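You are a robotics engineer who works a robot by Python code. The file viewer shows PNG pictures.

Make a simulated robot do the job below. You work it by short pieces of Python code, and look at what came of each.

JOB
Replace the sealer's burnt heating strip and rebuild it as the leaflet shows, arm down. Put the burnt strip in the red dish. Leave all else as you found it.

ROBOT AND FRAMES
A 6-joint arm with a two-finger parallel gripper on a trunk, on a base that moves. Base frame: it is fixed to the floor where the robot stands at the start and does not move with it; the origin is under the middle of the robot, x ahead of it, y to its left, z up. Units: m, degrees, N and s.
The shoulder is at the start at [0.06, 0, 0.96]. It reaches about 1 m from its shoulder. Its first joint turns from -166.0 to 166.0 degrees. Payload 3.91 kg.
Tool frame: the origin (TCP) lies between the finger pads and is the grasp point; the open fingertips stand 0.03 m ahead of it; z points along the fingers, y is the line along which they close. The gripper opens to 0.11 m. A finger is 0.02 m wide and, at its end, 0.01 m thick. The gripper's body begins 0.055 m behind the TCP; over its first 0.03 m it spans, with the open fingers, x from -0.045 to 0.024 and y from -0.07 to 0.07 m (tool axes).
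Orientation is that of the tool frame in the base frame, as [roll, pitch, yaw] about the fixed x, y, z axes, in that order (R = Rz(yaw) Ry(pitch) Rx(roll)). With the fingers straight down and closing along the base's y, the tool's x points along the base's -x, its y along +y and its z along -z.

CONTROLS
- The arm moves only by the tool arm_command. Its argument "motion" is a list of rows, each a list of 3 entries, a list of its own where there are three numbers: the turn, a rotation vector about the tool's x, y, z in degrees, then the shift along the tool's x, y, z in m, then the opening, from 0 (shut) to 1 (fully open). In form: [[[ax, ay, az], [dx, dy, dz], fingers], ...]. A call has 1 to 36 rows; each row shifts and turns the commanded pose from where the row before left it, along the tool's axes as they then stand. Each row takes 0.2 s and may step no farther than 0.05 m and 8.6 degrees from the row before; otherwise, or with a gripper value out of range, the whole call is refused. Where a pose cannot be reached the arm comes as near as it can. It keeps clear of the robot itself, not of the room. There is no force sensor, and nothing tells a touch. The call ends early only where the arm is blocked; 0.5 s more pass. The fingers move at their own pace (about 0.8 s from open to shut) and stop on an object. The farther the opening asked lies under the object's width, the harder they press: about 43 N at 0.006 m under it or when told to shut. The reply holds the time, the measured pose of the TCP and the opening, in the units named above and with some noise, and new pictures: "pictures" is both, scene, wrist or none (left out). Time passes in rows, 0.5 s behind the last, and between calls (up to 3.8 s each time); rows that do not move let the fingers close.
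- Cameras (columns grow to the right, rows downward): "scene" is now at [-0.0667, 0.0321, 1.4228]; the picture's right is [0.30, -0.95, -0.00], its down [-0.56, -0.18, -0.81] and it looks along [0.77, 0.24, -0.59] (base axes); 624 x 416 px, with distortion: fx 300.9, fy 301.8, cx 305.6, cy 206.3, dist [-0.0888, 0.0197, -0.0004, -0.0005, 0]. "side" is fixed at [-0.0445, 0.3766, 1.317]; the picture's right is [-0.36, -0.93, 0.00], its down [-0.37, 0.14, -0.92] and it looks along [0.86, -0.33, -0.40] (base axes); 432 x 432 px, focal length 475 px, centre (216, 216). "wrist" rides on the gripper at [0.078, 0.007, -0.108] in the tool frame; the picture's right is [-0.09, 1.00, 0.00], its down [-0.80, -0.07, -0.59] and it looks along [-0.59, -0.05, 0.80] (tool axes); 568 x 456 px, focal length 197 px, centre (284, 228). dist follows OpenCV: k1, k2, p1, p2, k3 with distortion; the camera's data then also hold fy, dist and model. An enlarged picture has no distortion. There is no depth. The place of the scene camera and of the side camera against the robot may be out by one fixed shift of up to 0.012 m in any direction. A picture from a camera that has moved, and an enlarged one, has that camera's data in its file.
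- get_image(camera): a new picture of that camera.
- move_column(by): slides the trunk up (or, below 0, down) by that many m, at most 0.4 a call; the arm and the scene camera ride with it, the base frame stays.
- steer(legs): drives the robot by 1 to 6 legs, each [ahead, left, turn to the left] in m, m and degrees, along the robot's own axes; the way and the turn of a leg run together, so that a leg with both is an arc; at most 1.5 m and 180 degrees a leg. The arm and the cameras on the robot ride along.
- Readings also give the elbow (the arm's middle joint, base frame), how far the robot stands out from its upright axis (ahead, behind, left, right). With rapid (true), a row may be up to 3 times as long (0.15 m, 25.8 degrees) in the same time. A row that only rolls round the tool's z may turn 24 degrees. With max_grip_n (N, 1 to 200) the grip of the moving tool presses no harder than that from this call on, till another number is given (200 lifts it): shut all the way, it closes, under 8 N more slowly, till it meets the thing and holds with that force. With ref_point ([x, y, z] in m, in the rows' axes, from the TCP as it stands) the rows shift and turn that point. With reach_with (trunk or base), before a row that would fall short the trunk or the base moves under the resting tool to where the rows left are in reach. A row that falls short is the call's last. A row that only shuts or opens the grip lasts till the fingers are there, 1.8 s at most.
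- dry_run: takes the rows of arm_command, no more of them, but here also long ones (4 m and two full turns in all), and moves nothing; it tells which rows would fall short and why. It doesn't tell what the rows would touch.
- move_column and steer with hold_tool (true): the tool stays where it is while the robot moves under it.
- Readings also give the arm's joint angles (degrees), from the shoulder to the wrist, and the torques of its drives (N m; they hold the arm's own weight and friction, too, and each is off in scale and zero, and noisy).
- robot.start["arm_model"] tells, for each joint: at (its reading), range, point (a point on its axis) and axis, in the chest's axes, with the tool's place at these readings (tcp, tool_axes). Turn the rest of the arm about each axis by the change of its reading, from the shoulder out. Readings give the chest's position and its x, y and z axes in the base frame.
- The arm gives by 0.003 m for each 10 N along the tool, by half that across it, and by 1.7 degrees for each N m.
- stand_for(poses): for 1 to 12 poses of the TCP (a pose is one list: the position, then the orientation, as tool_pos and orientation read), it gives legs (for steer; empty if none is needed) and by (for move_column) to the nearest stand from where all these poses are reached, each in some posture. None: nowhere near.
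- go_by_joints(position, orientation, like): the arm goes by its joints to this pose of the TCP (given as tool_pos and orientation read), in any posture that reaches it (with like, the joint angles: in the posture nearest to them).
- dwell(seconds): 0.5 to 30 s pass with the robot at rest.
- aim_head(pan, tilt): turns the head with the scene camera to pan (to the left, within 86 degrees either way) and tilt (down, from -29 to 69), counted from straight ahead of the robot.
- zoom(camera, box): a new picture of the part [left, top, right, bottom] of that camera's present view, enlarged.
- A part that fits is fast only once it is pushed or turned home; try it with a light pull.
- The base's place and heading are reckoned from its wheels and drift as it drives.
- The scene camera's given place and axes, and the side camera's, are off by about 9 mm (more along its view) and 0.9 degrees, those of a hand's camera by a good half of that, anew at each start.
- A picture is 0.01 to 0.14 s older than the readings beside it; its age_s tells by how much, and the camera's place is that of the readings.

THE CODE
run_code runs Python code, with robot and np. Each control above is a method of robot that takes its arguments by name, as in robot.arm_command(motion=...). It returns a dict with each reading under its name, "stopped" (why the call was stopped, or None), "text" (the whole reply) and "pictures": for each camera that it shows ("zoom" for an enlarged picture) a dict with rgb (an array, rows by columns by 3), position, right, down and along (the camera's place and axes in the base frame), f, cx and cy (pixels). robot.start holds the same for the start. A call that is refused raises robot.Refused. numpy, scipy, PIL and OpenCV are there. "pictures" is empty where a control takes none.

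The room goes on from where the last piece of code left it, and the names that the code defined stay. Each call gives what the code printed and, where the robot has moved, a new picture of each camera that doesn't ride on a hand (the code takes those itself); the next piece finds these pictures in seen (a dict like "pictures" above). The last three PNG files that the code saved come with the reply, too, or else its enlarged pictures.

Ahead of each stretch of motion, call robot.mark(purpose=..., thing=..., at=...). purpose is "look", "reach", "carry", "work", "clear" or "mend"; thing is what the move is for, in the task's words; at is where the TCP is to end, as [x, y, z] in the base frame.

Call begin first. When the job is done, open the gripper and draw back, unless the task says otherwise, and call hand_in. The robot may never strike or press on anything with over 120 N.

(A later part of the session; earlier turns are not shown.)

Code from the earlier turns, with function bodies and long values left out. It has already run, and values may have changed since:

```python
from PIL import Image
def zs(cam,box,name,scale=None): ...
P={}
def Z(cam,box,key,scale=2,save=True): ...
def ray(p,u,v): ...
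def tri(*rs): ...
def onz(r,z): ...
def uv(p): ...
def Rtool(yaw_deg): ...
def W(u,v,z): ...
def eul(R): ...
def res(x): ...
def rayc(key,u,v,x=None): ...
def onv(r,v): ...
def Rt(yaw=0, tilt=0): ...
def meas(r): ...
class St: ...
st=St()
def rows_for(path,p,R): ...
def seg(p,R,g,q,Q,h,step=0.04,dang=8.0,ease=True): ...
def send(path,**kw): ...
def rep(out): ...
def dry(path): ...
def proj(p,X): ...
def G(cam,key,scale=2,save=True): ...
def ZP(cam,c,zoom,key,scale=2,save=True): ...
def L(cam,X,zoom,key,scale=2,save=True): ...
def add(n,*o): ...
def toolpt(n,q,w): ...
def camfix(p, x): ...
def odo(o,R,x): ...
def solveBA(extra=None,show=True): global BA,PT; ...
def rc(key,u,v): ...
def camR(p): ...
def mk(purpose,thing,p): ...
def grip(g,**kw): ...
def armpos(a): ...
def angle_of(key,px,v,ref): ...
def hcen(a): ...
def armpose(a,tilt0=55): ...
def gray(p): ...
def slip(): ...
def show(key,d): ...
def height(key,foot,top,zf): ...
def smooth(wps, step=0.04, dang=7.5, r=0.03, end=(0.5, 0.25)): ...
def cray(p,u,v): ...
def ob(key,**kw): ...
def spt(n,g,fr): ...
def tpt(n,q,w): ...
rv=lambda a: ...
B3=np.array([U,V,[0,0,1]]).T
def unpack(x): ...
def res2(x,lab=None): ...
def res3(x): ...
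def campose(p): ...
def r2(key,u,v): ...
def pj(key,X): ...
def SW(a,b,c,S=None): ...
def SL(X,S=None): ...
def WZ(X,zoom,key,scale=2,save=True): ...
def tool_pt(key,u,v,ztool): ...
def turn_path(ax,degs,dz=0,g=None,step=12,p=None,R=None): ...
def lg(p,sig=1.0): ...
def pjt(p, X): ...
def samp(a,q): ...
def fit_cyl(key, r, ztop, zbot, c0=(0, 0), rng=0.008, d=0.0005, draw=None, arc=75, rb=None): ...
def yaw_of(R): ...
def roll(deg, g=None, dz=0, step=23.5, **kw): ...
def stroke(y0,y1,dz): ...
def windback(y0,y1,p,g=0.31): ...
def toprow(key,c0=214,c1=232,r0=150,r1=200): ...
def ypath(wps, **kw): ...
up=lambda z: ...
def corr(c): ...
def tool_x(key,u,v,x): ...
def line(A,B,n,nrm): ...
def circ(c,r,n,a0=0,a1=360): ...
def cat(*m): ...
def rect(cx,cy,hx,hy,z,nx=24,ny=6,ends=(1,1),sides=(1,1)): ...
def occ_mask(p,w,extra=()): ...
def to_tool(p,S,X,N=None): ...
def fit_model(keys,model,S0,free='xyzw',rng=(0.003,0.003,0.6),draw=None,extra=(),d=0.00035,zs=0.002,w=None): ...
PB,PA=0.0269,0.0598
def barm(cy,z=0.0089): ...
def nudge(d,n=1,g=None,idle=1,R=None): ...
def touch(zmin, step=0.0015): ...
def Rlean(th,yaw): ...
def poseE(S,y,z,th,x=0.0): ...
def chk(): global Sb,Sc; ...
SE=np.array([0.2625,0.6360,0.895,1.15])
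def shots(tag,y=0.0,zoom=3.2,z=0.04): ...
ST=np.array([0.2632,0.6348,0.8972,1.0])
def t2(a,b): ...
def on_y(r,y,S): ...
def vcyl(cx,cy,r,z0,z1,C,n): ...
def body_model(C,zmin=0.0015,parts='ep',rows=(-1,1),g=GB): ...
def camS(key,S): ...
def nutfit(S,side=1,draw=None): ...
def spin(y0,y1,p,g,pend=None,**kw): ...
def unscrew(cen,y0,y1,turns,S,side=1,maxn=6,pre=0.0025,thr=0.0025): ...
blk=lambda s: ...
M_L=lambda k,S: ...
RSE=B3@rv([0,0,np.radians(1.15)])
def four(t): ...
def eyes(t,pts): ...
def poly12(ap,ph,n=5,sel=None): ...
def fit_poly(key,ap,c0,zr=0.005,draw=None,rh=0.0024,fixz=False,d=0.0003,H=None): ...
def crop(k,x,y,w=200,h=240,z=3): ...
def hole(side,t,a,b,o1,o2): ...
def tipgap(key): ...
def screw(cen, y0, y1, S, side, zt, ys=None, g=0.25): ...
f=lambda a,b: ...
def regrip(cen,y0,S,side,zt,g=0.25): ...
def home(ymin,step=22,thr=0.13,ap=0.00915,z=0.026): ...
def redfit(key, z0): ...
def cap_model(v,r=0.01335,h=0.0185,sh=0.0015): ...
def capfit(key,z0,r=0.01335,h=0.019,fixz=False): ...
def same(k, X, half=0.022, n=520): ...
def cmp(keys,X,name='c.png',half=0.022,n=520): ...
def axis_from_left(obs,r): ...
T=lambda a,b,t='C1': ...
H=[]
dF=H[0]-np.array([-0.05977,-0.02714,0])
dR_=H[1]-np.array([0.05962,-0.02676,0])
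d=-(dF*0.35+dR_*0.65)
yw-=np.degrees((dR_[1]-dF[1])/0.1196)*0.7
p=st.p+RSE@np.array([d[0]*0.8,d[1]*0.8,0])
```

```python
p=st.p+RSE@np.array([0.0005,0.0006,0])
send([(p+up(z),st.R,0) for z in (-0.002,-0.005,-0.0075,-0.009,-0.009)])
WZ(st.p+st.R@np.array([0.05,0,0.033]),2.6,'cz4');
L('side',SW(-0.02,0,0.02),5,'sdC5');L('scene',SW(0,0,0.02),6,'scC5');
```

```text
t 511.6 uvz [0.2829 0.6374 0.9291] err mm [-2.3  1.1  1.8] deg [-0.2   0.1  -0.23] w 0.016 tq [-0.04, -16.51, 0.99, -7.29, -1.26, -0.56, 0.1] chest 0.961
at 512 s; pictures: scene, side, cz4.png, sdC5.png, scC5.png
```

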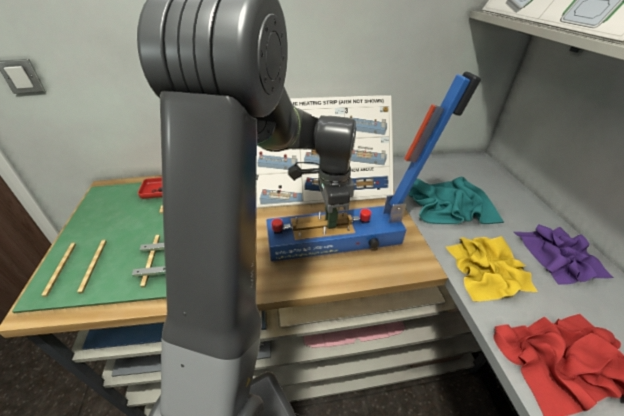

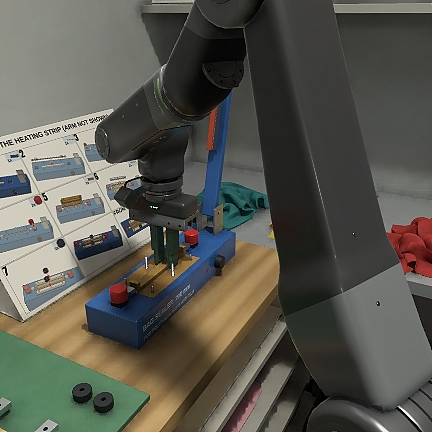

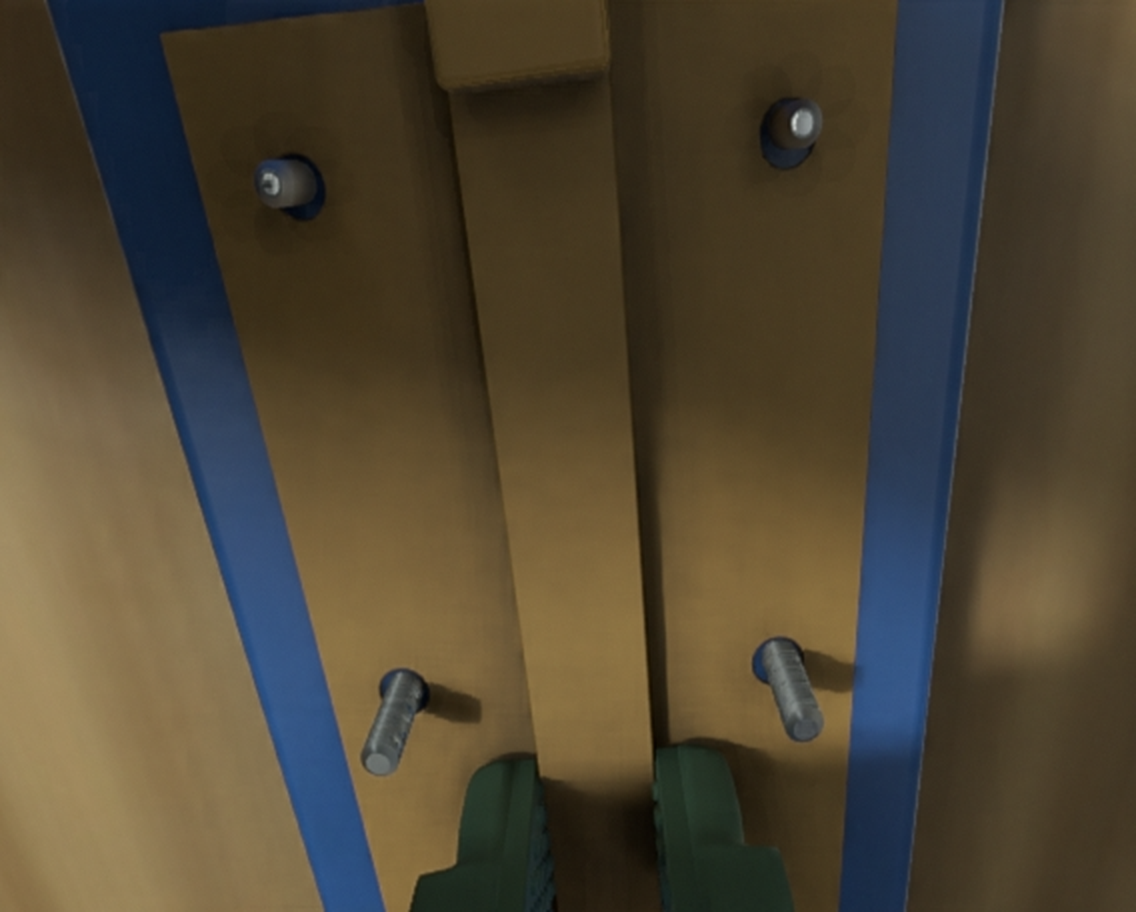

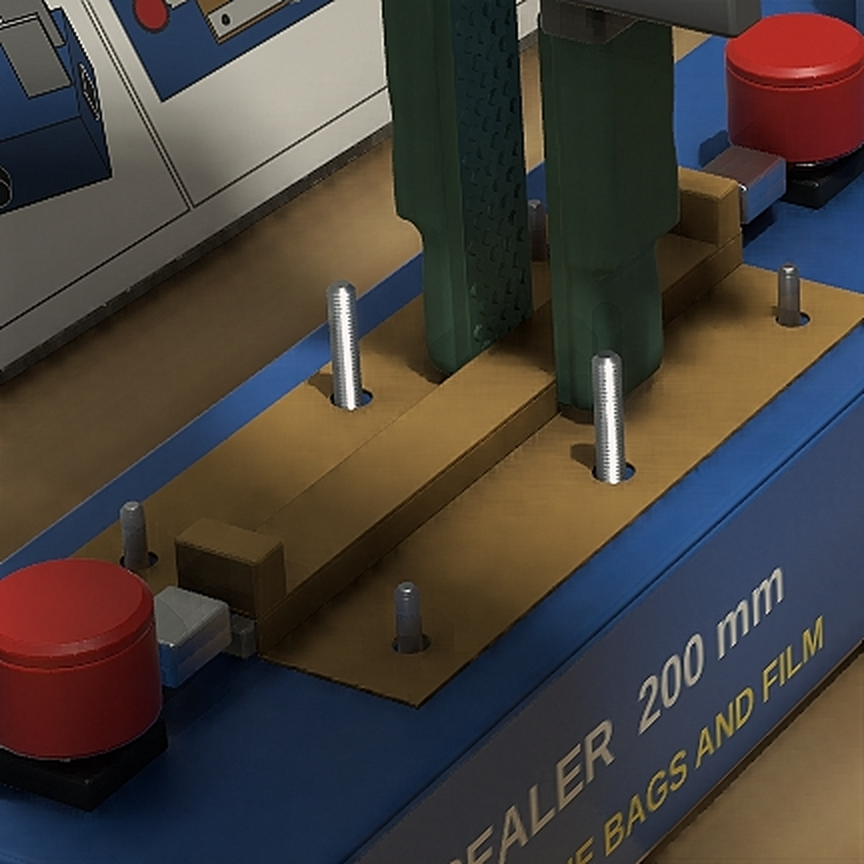

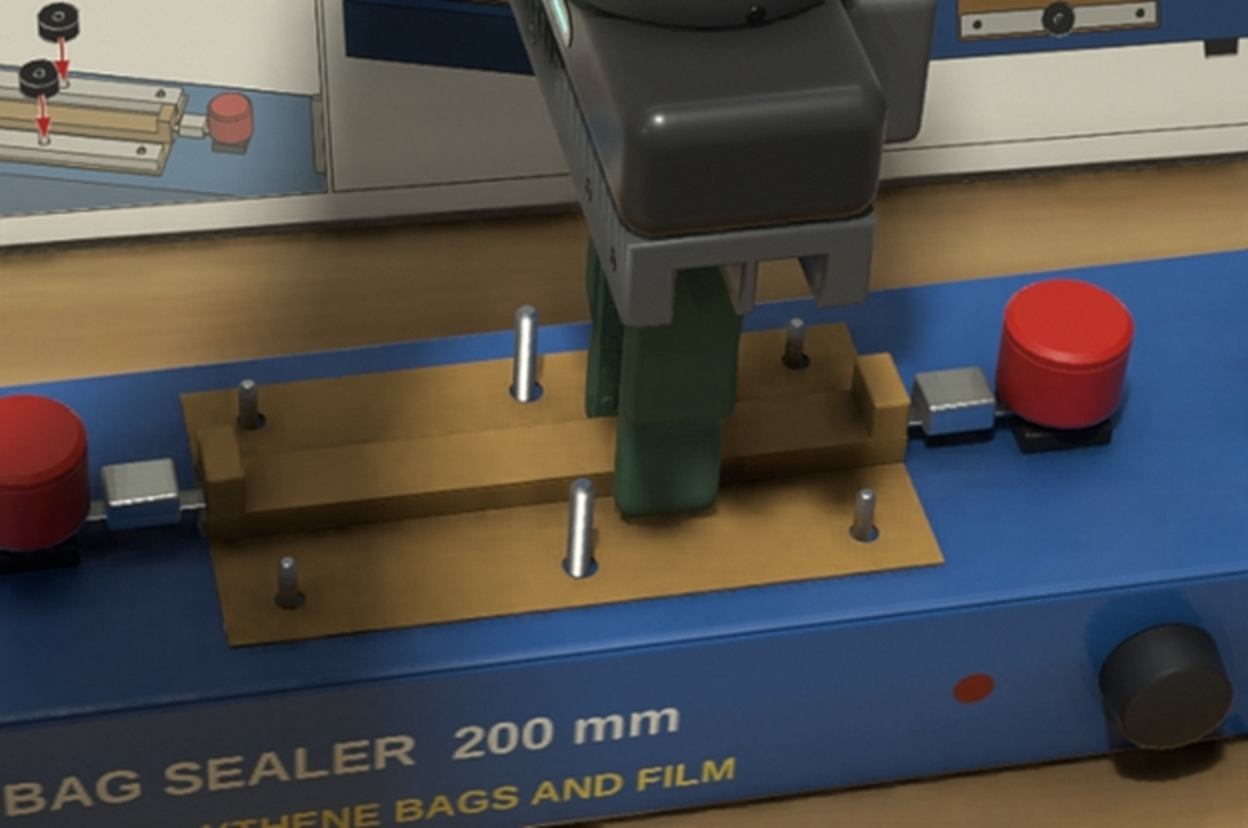

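```python
mk('clear','brown cover',st.p+up(0.035))
send([(st.p+up(0.0015),st.R.copy(),0),(st.p+up(0.0015),st.R.copy(),0.24)])
WZ(st.p+st.R@np.array([0.05,0,0.033]),2.6,'cz5',save=False)
pg=W(-0.117,0.655,0.891)
mk('reach','back clamp bar',pg)
st.yaw=yw
path=ypath([(st.p+up(0.042),yw,0.24),(W(0.10,0.645,0.972),0.6,0.25),(W(-0.105,0.655,0.935),0,0.26),(pg+up(0.024),0,0.26),(pg+up(0.011),0,0.26)],r=[0.014,0.04,0.018,0.005])
path+=[path[-1]]
print(len(path)); send(path)
ks=shots('bb',0.0,2.6,0.04)
Sb,sc=fit_model(ks,barm(0),[-0.117,0.655,0.8898-0.0335,0],zs=0.003,draw='f.png',rng=(0.004,0.004,1.5)); print(Sb,sc,SL(st.p,Sb))
L('scene',SW(0,0,0.02),6,'scC6');
```

```text
t 512.5 uvz [0.2825 0.636  0.927 ] err mm [-2.8 -0.3 -1.8] deg [-0.2   0.2  -0.23] w 0.0269 tq [-0.74, -19.2, 1.05, -7.44, -1.01, -0.03, 0.07] chest 0.9609
16
t 517.0 uvz [-0.12    0.656   0.8989] err mm [-3.   1.  -3.1] deg [-0.4  -0.1  -0.09] w 0.0284 tq [-0.99, -18.34, 1.02, -7.34, -0.97, 0.08, 0.07] chest 0.96
[-0.1161  0.6531  0.8585  0.3824] 0.6456056 [-0.0009  0.0019  0.0435]
at 517 s; pictures: scene, side, f.png, scC6.png
```

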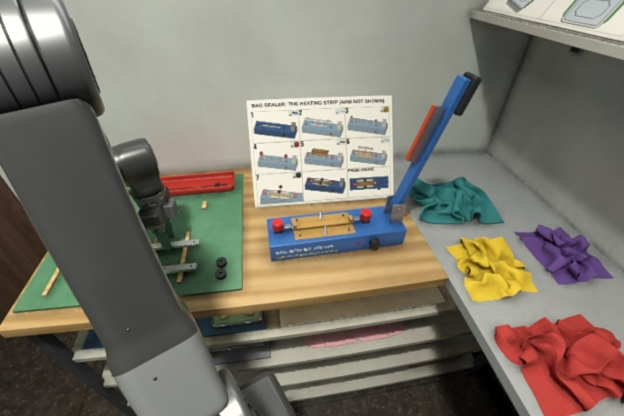

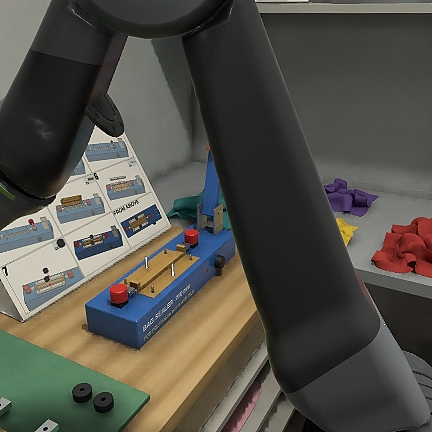

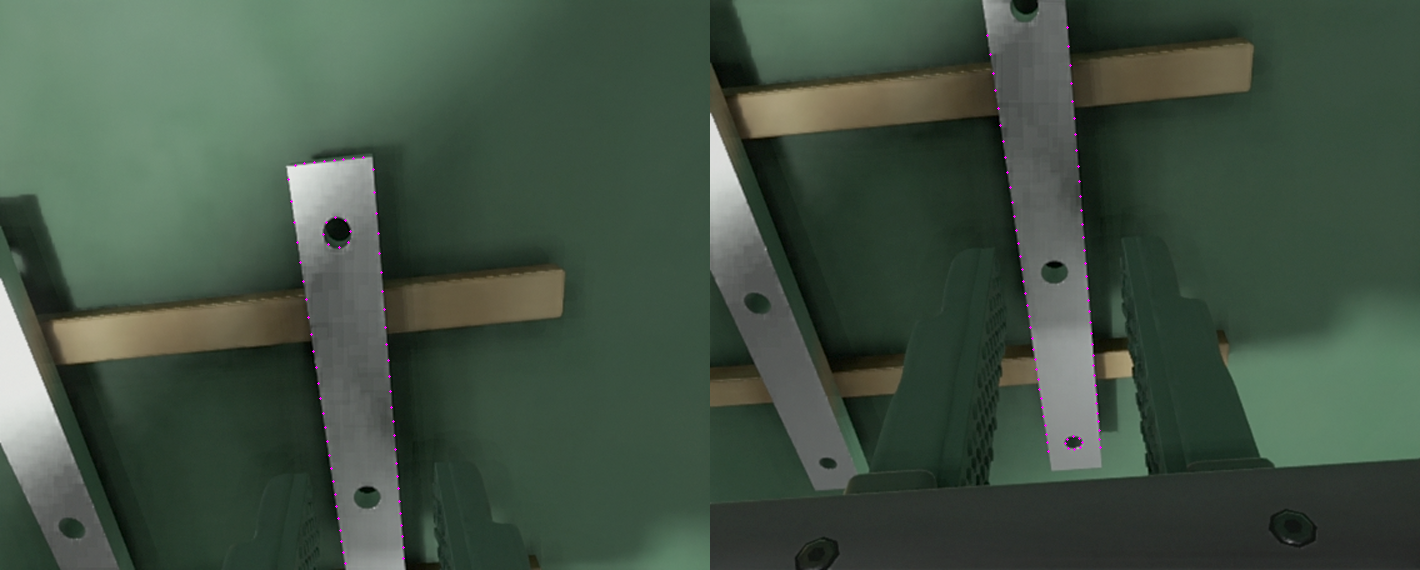

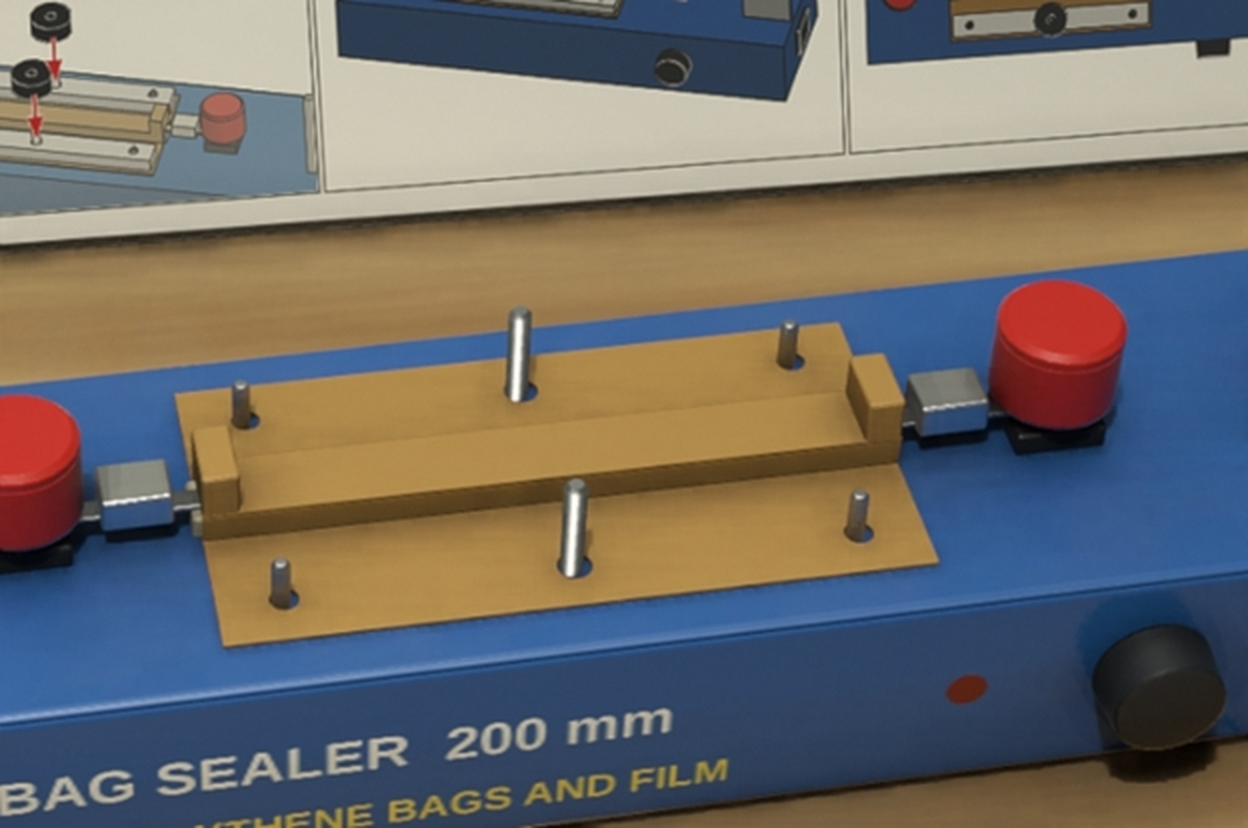

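```python
M_b=cat(barm(0),circ((0,0,0.0089),0.0032,12))
def take_bar(Sb,tag,zt=0.0352):
    yb=float(Sb[3]); pg=SW(0,0,zt,Sb); p0=st.p.copy()
    send([(p0+(pg-p0)*np.array([0.8,0.8,0.45]),Rt(yb),0.26),(pg,Rt(yb),0.26),(pg,Rt(yb),0.26)]); st.yaw=yb
    ks=shots(tag+'a',0.0,2.6,0.03)
    S2,sc=fit_model(ks,M_b,Sb,zs=0.003,rng=(0.002,0.002,0.6)); q=SL(st.p,S2); print(S2,sc,q)
    d=np.array([-q[0]*0.5,-q[1]*0.7,zt-q[2]])
    if abs(d[2])>0.0006 or abs(d[1])>0.0006:
        p=st.p+B3@d; send([(p,Rt(yb),0.26),(p,Rt(yb),0)],max_grip_n=25)
    else: grip(0,max_grip_n=25)
    ks=shots(tag+'b',0.0,2.6,0.03)
    S3,sc=fit_model(ks,M_b,S2,zs=0.003,rng=(0.002,0.002,0.6),draw='f.png'); q=SL(st.p,S3); print(S3,sc,q,S3[3]-yb)
    return q,S3[3]-yb
qb,dyb=take_bar(Sb,'bB')
```

```text
t 517.8 uvz [-0.1196  0.6545  0.891 ] err mm [-3.5  1.4 -2.7] deg [-0.3  -0.1  -0.07] w 0.0284 tq [-0.79, -17.95, 1.08, -6.73, -0.98, -0.07, 0.07] chest 0.96
[-0.1167  0.6535  0.8572  0.2733] 0.66222674 [ 0.0006 -0.0004  0.0365]
t 519.6 uvz [-0.1188  0.6549  0.8909] err mm [-2.5  1.5 -1.5] deg [-0.1  -0.2  -0.17] w 0.0156 tq [-0.54, -17.54, 0.99, -5.92, -0.66, 0.18, 0.02] chest 0.96
[-0.1167  0.6533  0.8568  0.3674] 0.63109165 [0.0004 0.0001 0.0357] -0.01499416708601975
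at 520 s; pictures: scene, side, f.png
```

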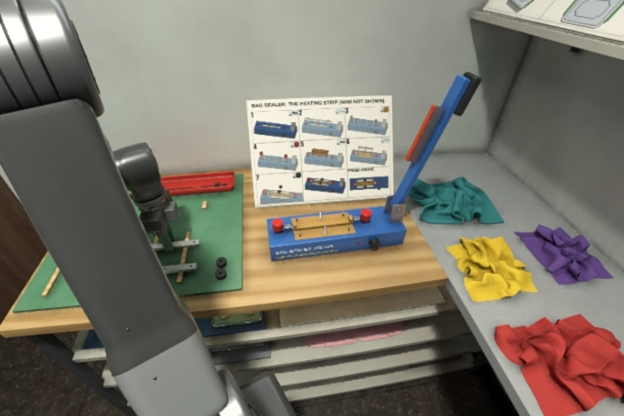

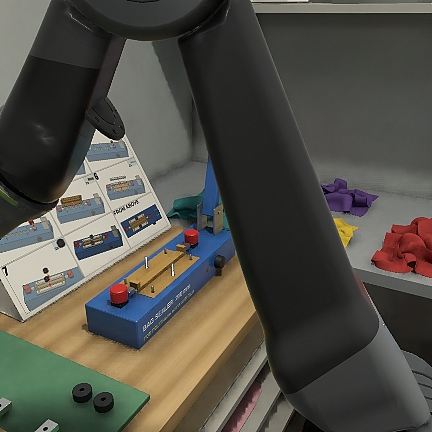

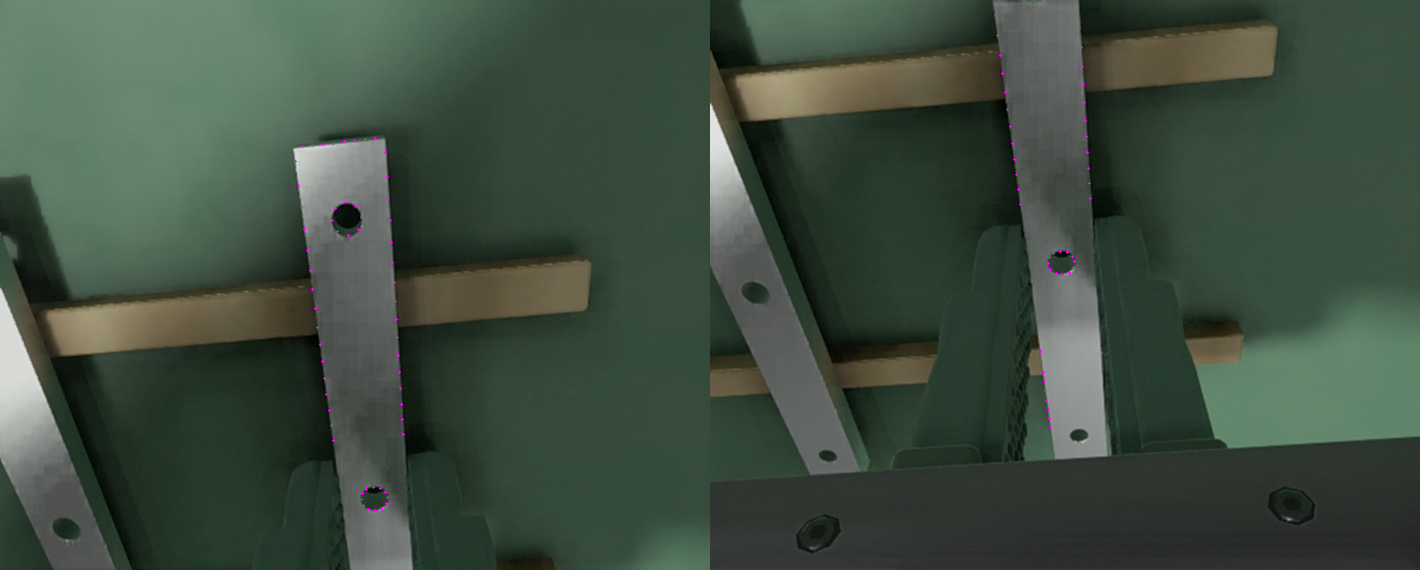

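```python
def carry_bar(qb,dyb,cy,tag,thing):
    pc=SW(qb[0],cy+qb[1],qb[2],SE+np.array([0.0007,-0.0005,0.0007,0])); yw=1.15-dyb
    mk('carry',thing,pc)
    p=st.p.copy(); S0=np.r_[uv(p-B3@qb),st.yaw+dyb]
    send([(p+up(0.003),st.R,0),(p+up(0.009),st.R,0)])
    ks=shots(tag+'c',0.0,2.6,0.03)
    S3,sc=fit_model(ks,M_b,S0+[0,0,0.009,0],zs=0.003,rng=(0.002,0.002,0.6)); q=SL(st.p,S3); print(S3,sc,q)
    if abs(q[2]-qb[2])>0.001 or st.last['gripper_width']<0.015: print('slipped'); return pc,yw
    path=ypath([(p+up(0.06),st.yaw,0),(W(0.02,uv(pc)[1]*0.7+uv(p)[1]*0.3,0.977),0.8,0),(pc+up(0.047)+W(-0.012,0,0),yw,0),(pc+up(0.036),yw,0),(pc+up(0.0275),yw,0)],r=[0.04,0.04,0.012,0.004],step=0.033)
    path+=[path[-1]]
    print(len(path)); send(path)
    return pc,yw
pc,yw=carry_bar(qb,dyb,PB,'bB','back clamp bar')
WZ(st.p+st.R@np.array([0.02,0,0.03]),2.6,'bz1');
L('side',SW(-0.02,0,0.02),5,'sdB1');L('scene',SW(0,0,0.02),6,'scB1');
```

```text
t 520.4 uvz [-0.1192  0.6535  0.8984] err mm [-2.8  0.1 -3. ] deg [-0.2  -0.2  -0.17] w 0.0156 tq [-0.57, -18.35, 1.07, -6.86, -1.0, 0.01, 0.04] chest 0.96
[-0.1167  0.6533  0.8657  0.3689] 0.62098265 [0.0003 0.0001 0.0357]
17
t 524.9 uvz [0.2596 0.6633 0.9559] err mm [-3.4  0.8 -3. ] deg [-0.1   0.1  -0.35] w 0.0156 tq [-0.55, -18.86, 1.02, -8.67, -0.96, 0.08, 0.0] chest 0.9598
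at 525 s; pictures: scene, side, bz1.png, sdB1.png, scB1.png
```

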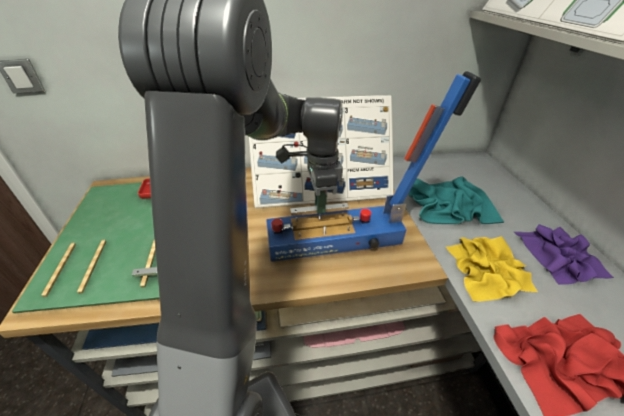

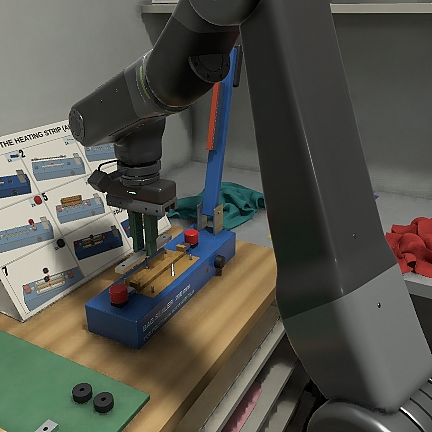

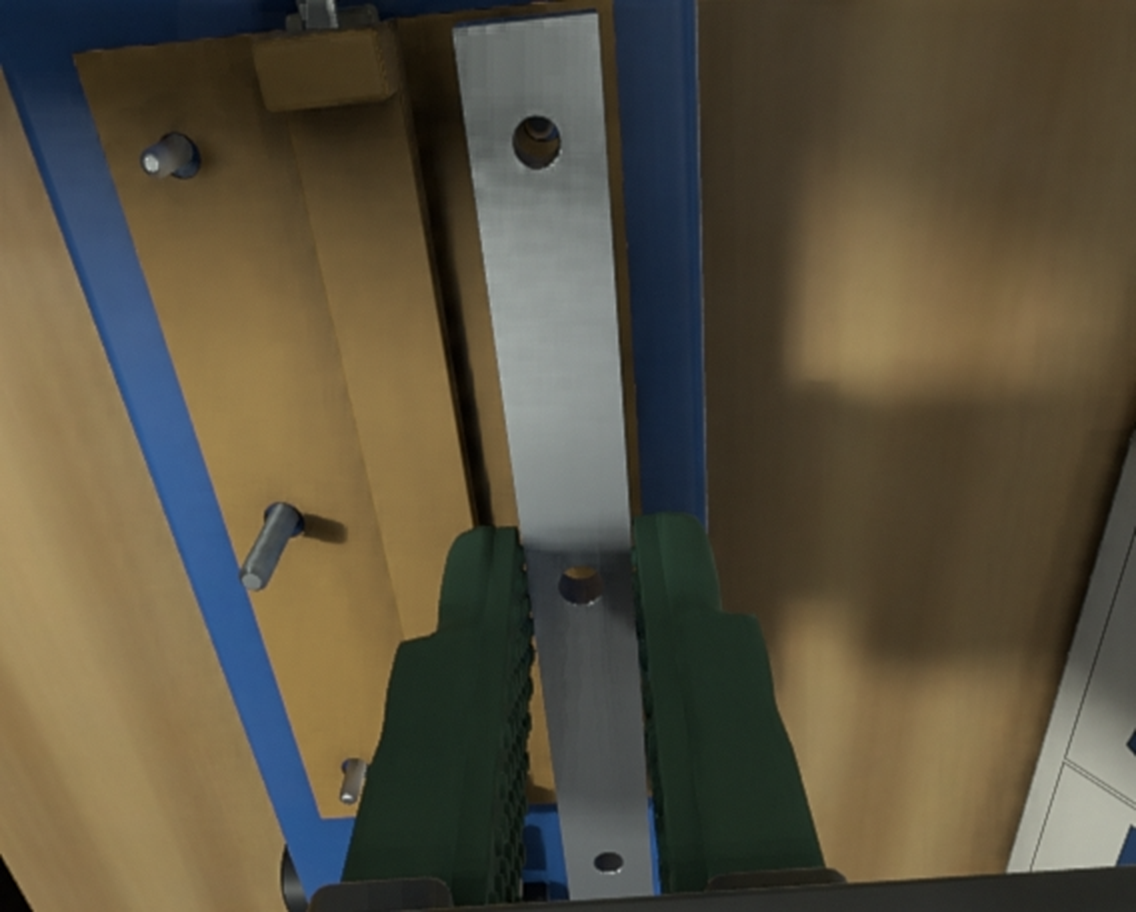

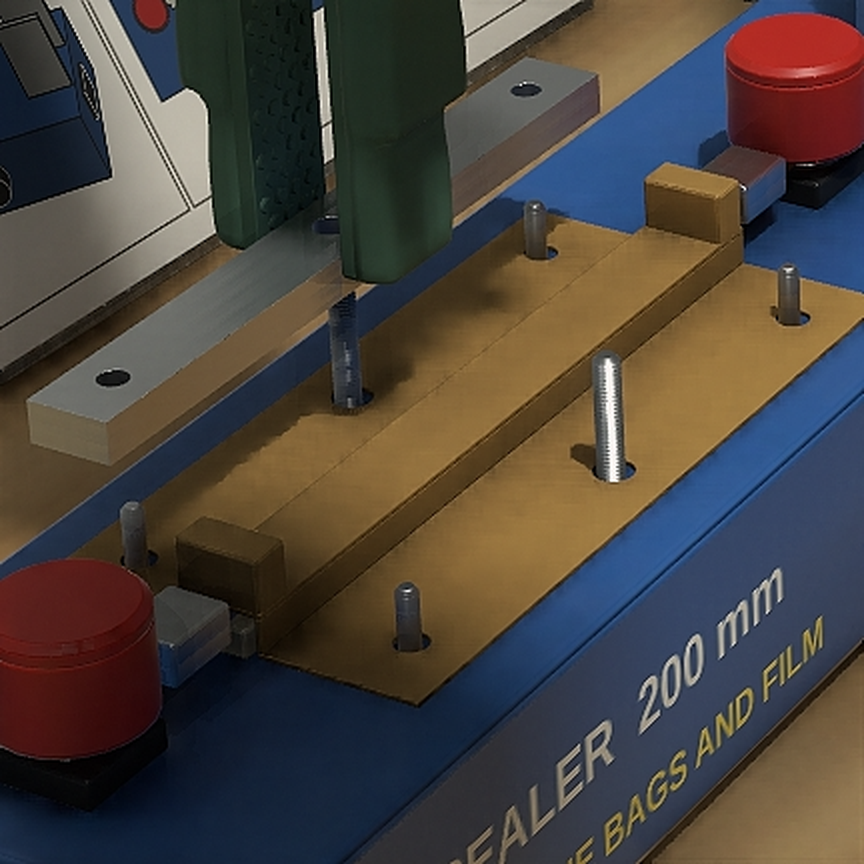

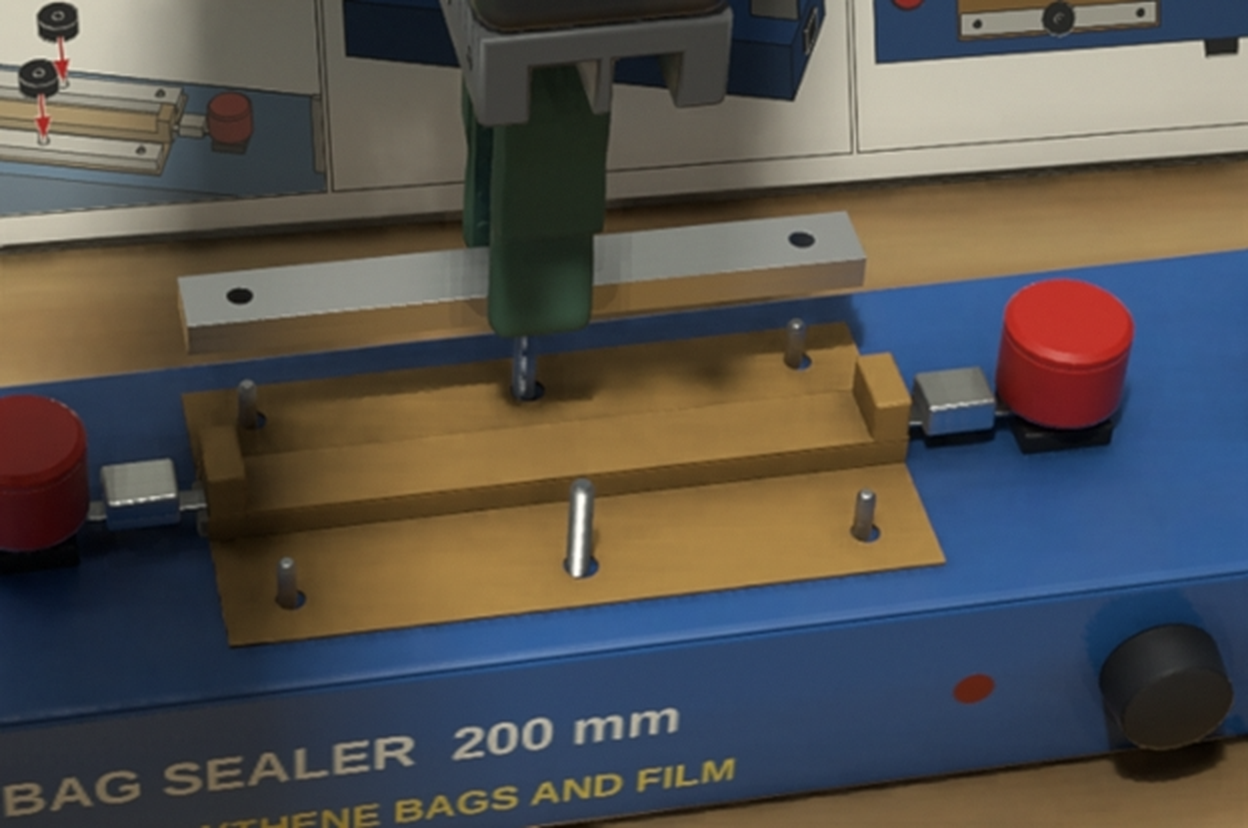

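```python
hL,e1=T((113,377.5),(239.5,296),'B1'); hR,e2=T((525.5,90),(801.5,239.5),'B1'); pBL,e3=T((132,506),(247,384),'B1'); pBR,e4=T((534,204),(796,322),'B1')
for x,e in ((hL,e1),(hR,e2),(pBL,e3),(pBR,e4)): print((x*1000).round(2),e)
print((hL-pBL)*1000,(hR-pBR)*1000)
```

```text
[-61.02  26.93  35.98] [0.0, 0.0]
[58.68 26.91 34.99] [0.0, 0.0]
[-59.82  26.54  11.73] [0.0001, 0.0001]
[59.64 27.11 11.51] [0.0002, 0.0002]
[-1.1958  0.3881 24.249 ] [-0.9564 -0.2009 23.4792]
at 525 s; pictures: none, as the robot has not moved
```

```python
def blob(k,X,rad=0.006):
    p=P[k]; o,R=campose(p); s=p['f']*rad/((X-o)@R)[2]; q=(pj(k,X)[0]+.5)/p['s']-.5
    a=p['rgb'].astype(float).mean(-1); yy,xx=np.mgrid[:a.shape[0],:a.shape[1]]
    for it in range(3):
        m=((xx-q[0])/s)**2+((yy-q[1])/(s*0.62))**2<1
        lo,hi=np.percentile(a[m],6),np.percentile(a[m],65); w=np.clip((hi*0.6+lo*0.4-a)/((hi-lo)*0.3),0,1)*m
        q=np.array([(w*xx).sum(),(w*yy).sum()])/w.sum(); s*=0.88
    return (q+.5)*p['s']-.5
def bar_err(t,z,pins):
    L('side',SW(-0.02,0,0.02),5,'sd'+t,save=False);L('scene',SW(0,0,0.02),6,'sc'+t,save=False); out=[]; ims=[]
    for pin in pins:
        X=SW(pin[0],pin[1],z,ST); a,b=blob('sd'+t,X),blob('sc'+t,X); x,e=T(a,b,t); out.append(x-np.r_[pin[:2],0]); print(a.round(1),b.round(1),(out[-1]*1000).round(2),e)
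        for k in ('sd'+t,'sc'+t): ims.append(same(k,X+up(-0.008),0.02,400))
    Image.fromarray(np.hstack(ims)).save('c.png')
    return (out[0]+out[1])/2,np.degrees((out[1][1]-out[0][1])/0.1196)
yw+=0.25
p=st.p+RSE@np.array([0.001,-0.0001,-0.0025])
send([(st.p+(p-st.p)*0.6,Rt(yw),0),(p,Rt(yw),0),(p,Rt(yw),0)])
d,a=bar_err('B2',0.033,(pBL,pBR)); print(d*1000,a)
```

```text
t 525.7 uvz [0.2609 0.6622 0.9547] err mm [-3.1 -0.2 -1.7] deg [-0.1 -0.  -0.2] w 0.0156 tq [-0.61, -18.93, 1.0, -8.11, -1.12, -0.05, 0.07] chest 0.9598
[119.5 385.1] [244.9 302.5] [-0.11  0.17 34.16] [0.0001, 0.0001]
[526.7  95.7] [804.5 243.5] [-0.03  0.25 33.37] [0.0001, 0.0001]
[-0.0693  0.2114 33.7653] 0.041142373449291676
at 526 s; pictures: scene, side, c.png
```

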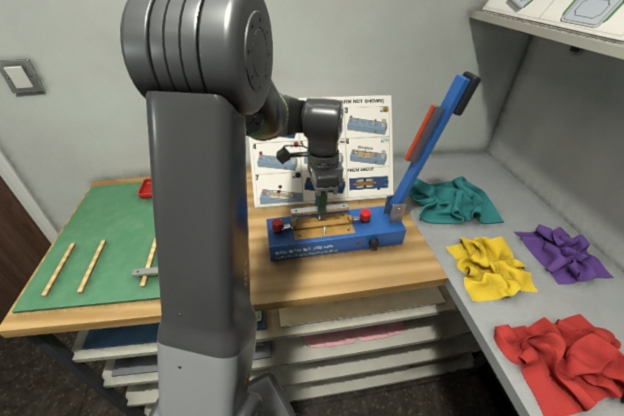

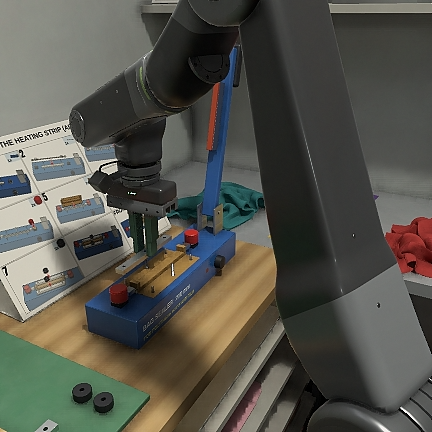

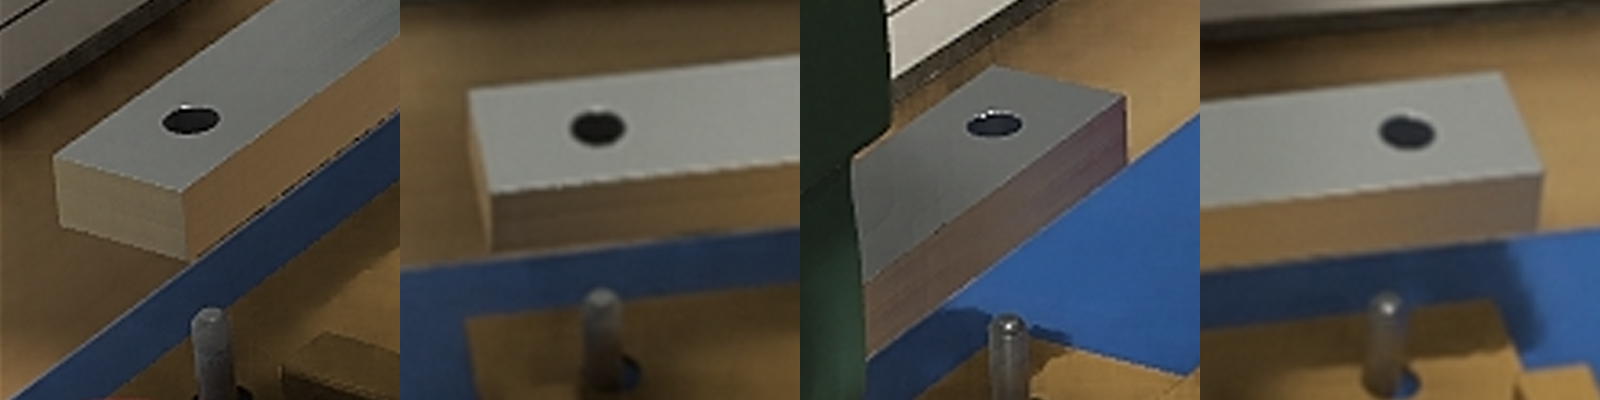

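```python
p=st.p+RSE@np.array([0,-0.0002,0])
send([(p+up(z),st.R,0) for z in (-0.001,-0.003,-0.006,-0.0095,-0.012,-0.0125,-0.0125)])
d,a=bar_err('B3',0.021,(pBL,pBR)); print(d*1000,a)
WZ(st.p+st.R@np.array([0.02,0,0.03]),2.6,'bz2');
```

```text
t 527.2 uvz [0.26   0.6632 0.9442] err mm [-4.   1.   0.3] deg [-0.1 -0.  -0.2] w 0.0156 tq [-0.43, -19.42, 0.99, -8.22, -1.04, 0.03, 0.02] chest 0.9598
[129.1 451.2] [245.5 349. ] [-0.29 -0.73 22.25] [0.0, 0.0]
[533.  155.8] [799.9 289.5] [-0.21 -0.6  21.44] [0.0, 0.0]
[-0.2475 -0.6611 21.8433] 0.06250755212903408
at 527 s; pictures: scene, side, c.png, bz2.png
```

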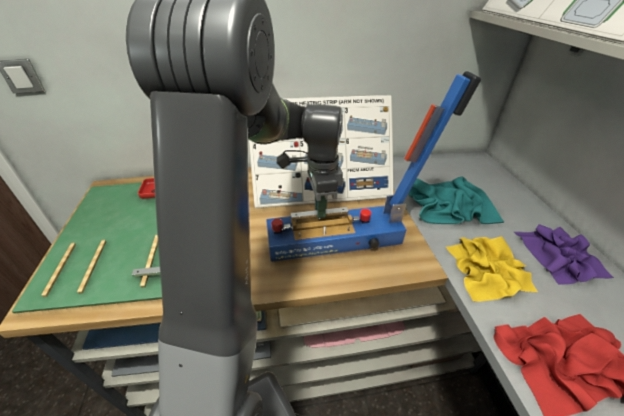

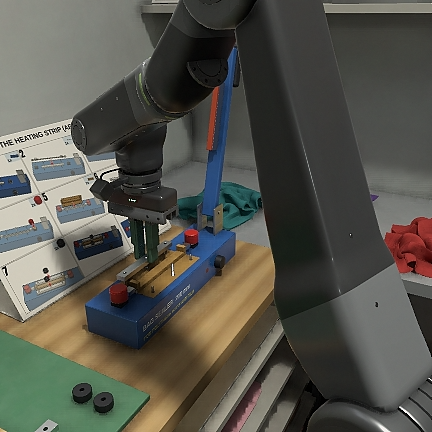

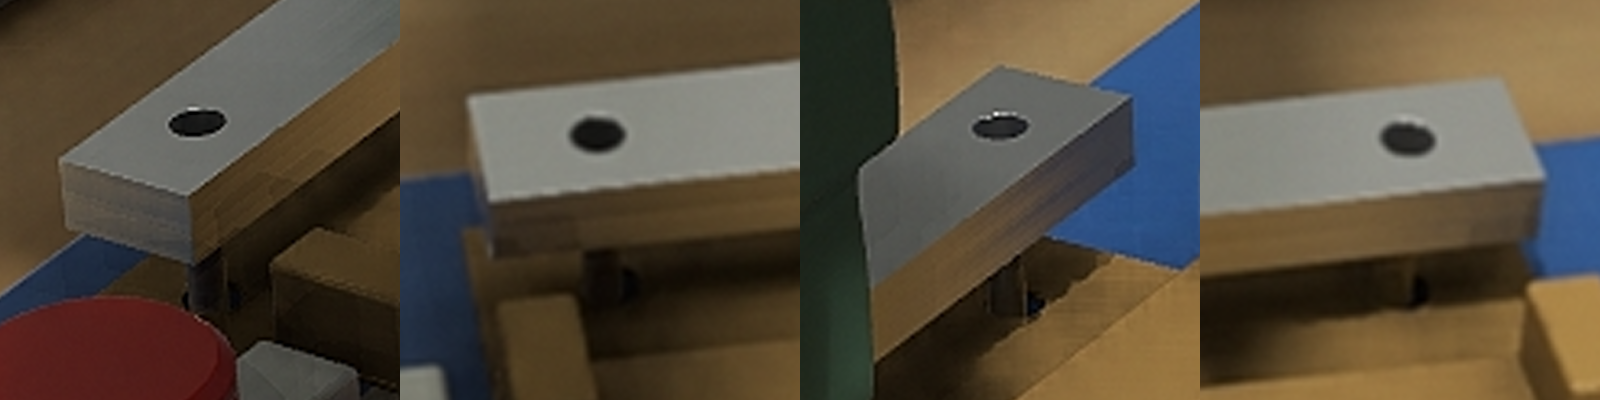

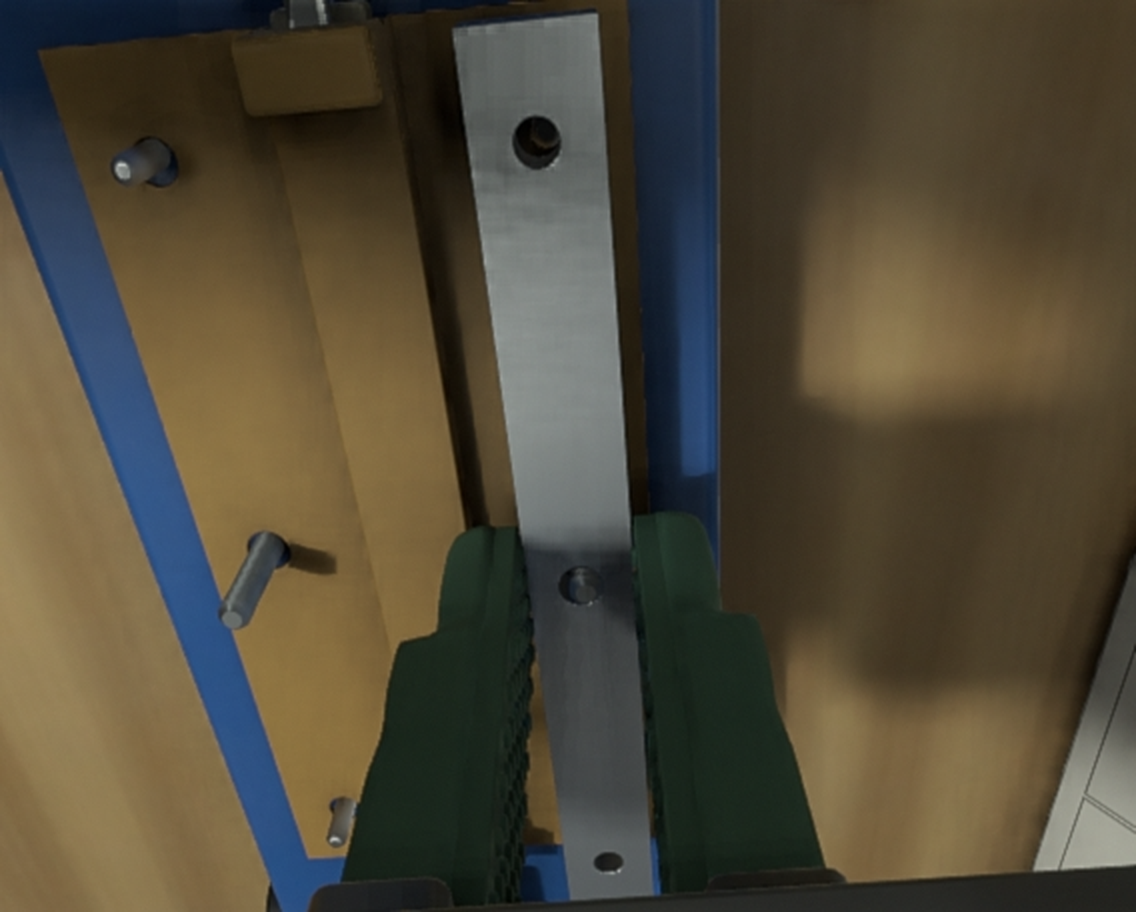

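```python
p=st.p+RSE@np.array([0.0002,0.0007,0])
send([(p+up(z),st.R,0) for z in (-0.0005,-0.002,-0.004,-0.007,-0.0095,-0.0105,-0.0105)])
WZ(st.p+st.R@np.array([0.02,0,0.03]),2.6,'bz3');
L('side',SW(-0.02,0,0.02),5,'sdB4');L('scene',SW(0,0,0.02),6,'scB4');
```

```text
t 528.7 uvz [0.2615 0.6637 0.9313] err mm [-2.7  0.8 -2.1] deg [-0.2 -0.  -0.2] w 0.0156 tq [-0.68, -19.5, 1.03, -7.89, -1.11, -0.07, 0.07] chest 0.9598
at 529 s; pictures: scene, side, bz3.png, sdB4.png, scB4.png
```

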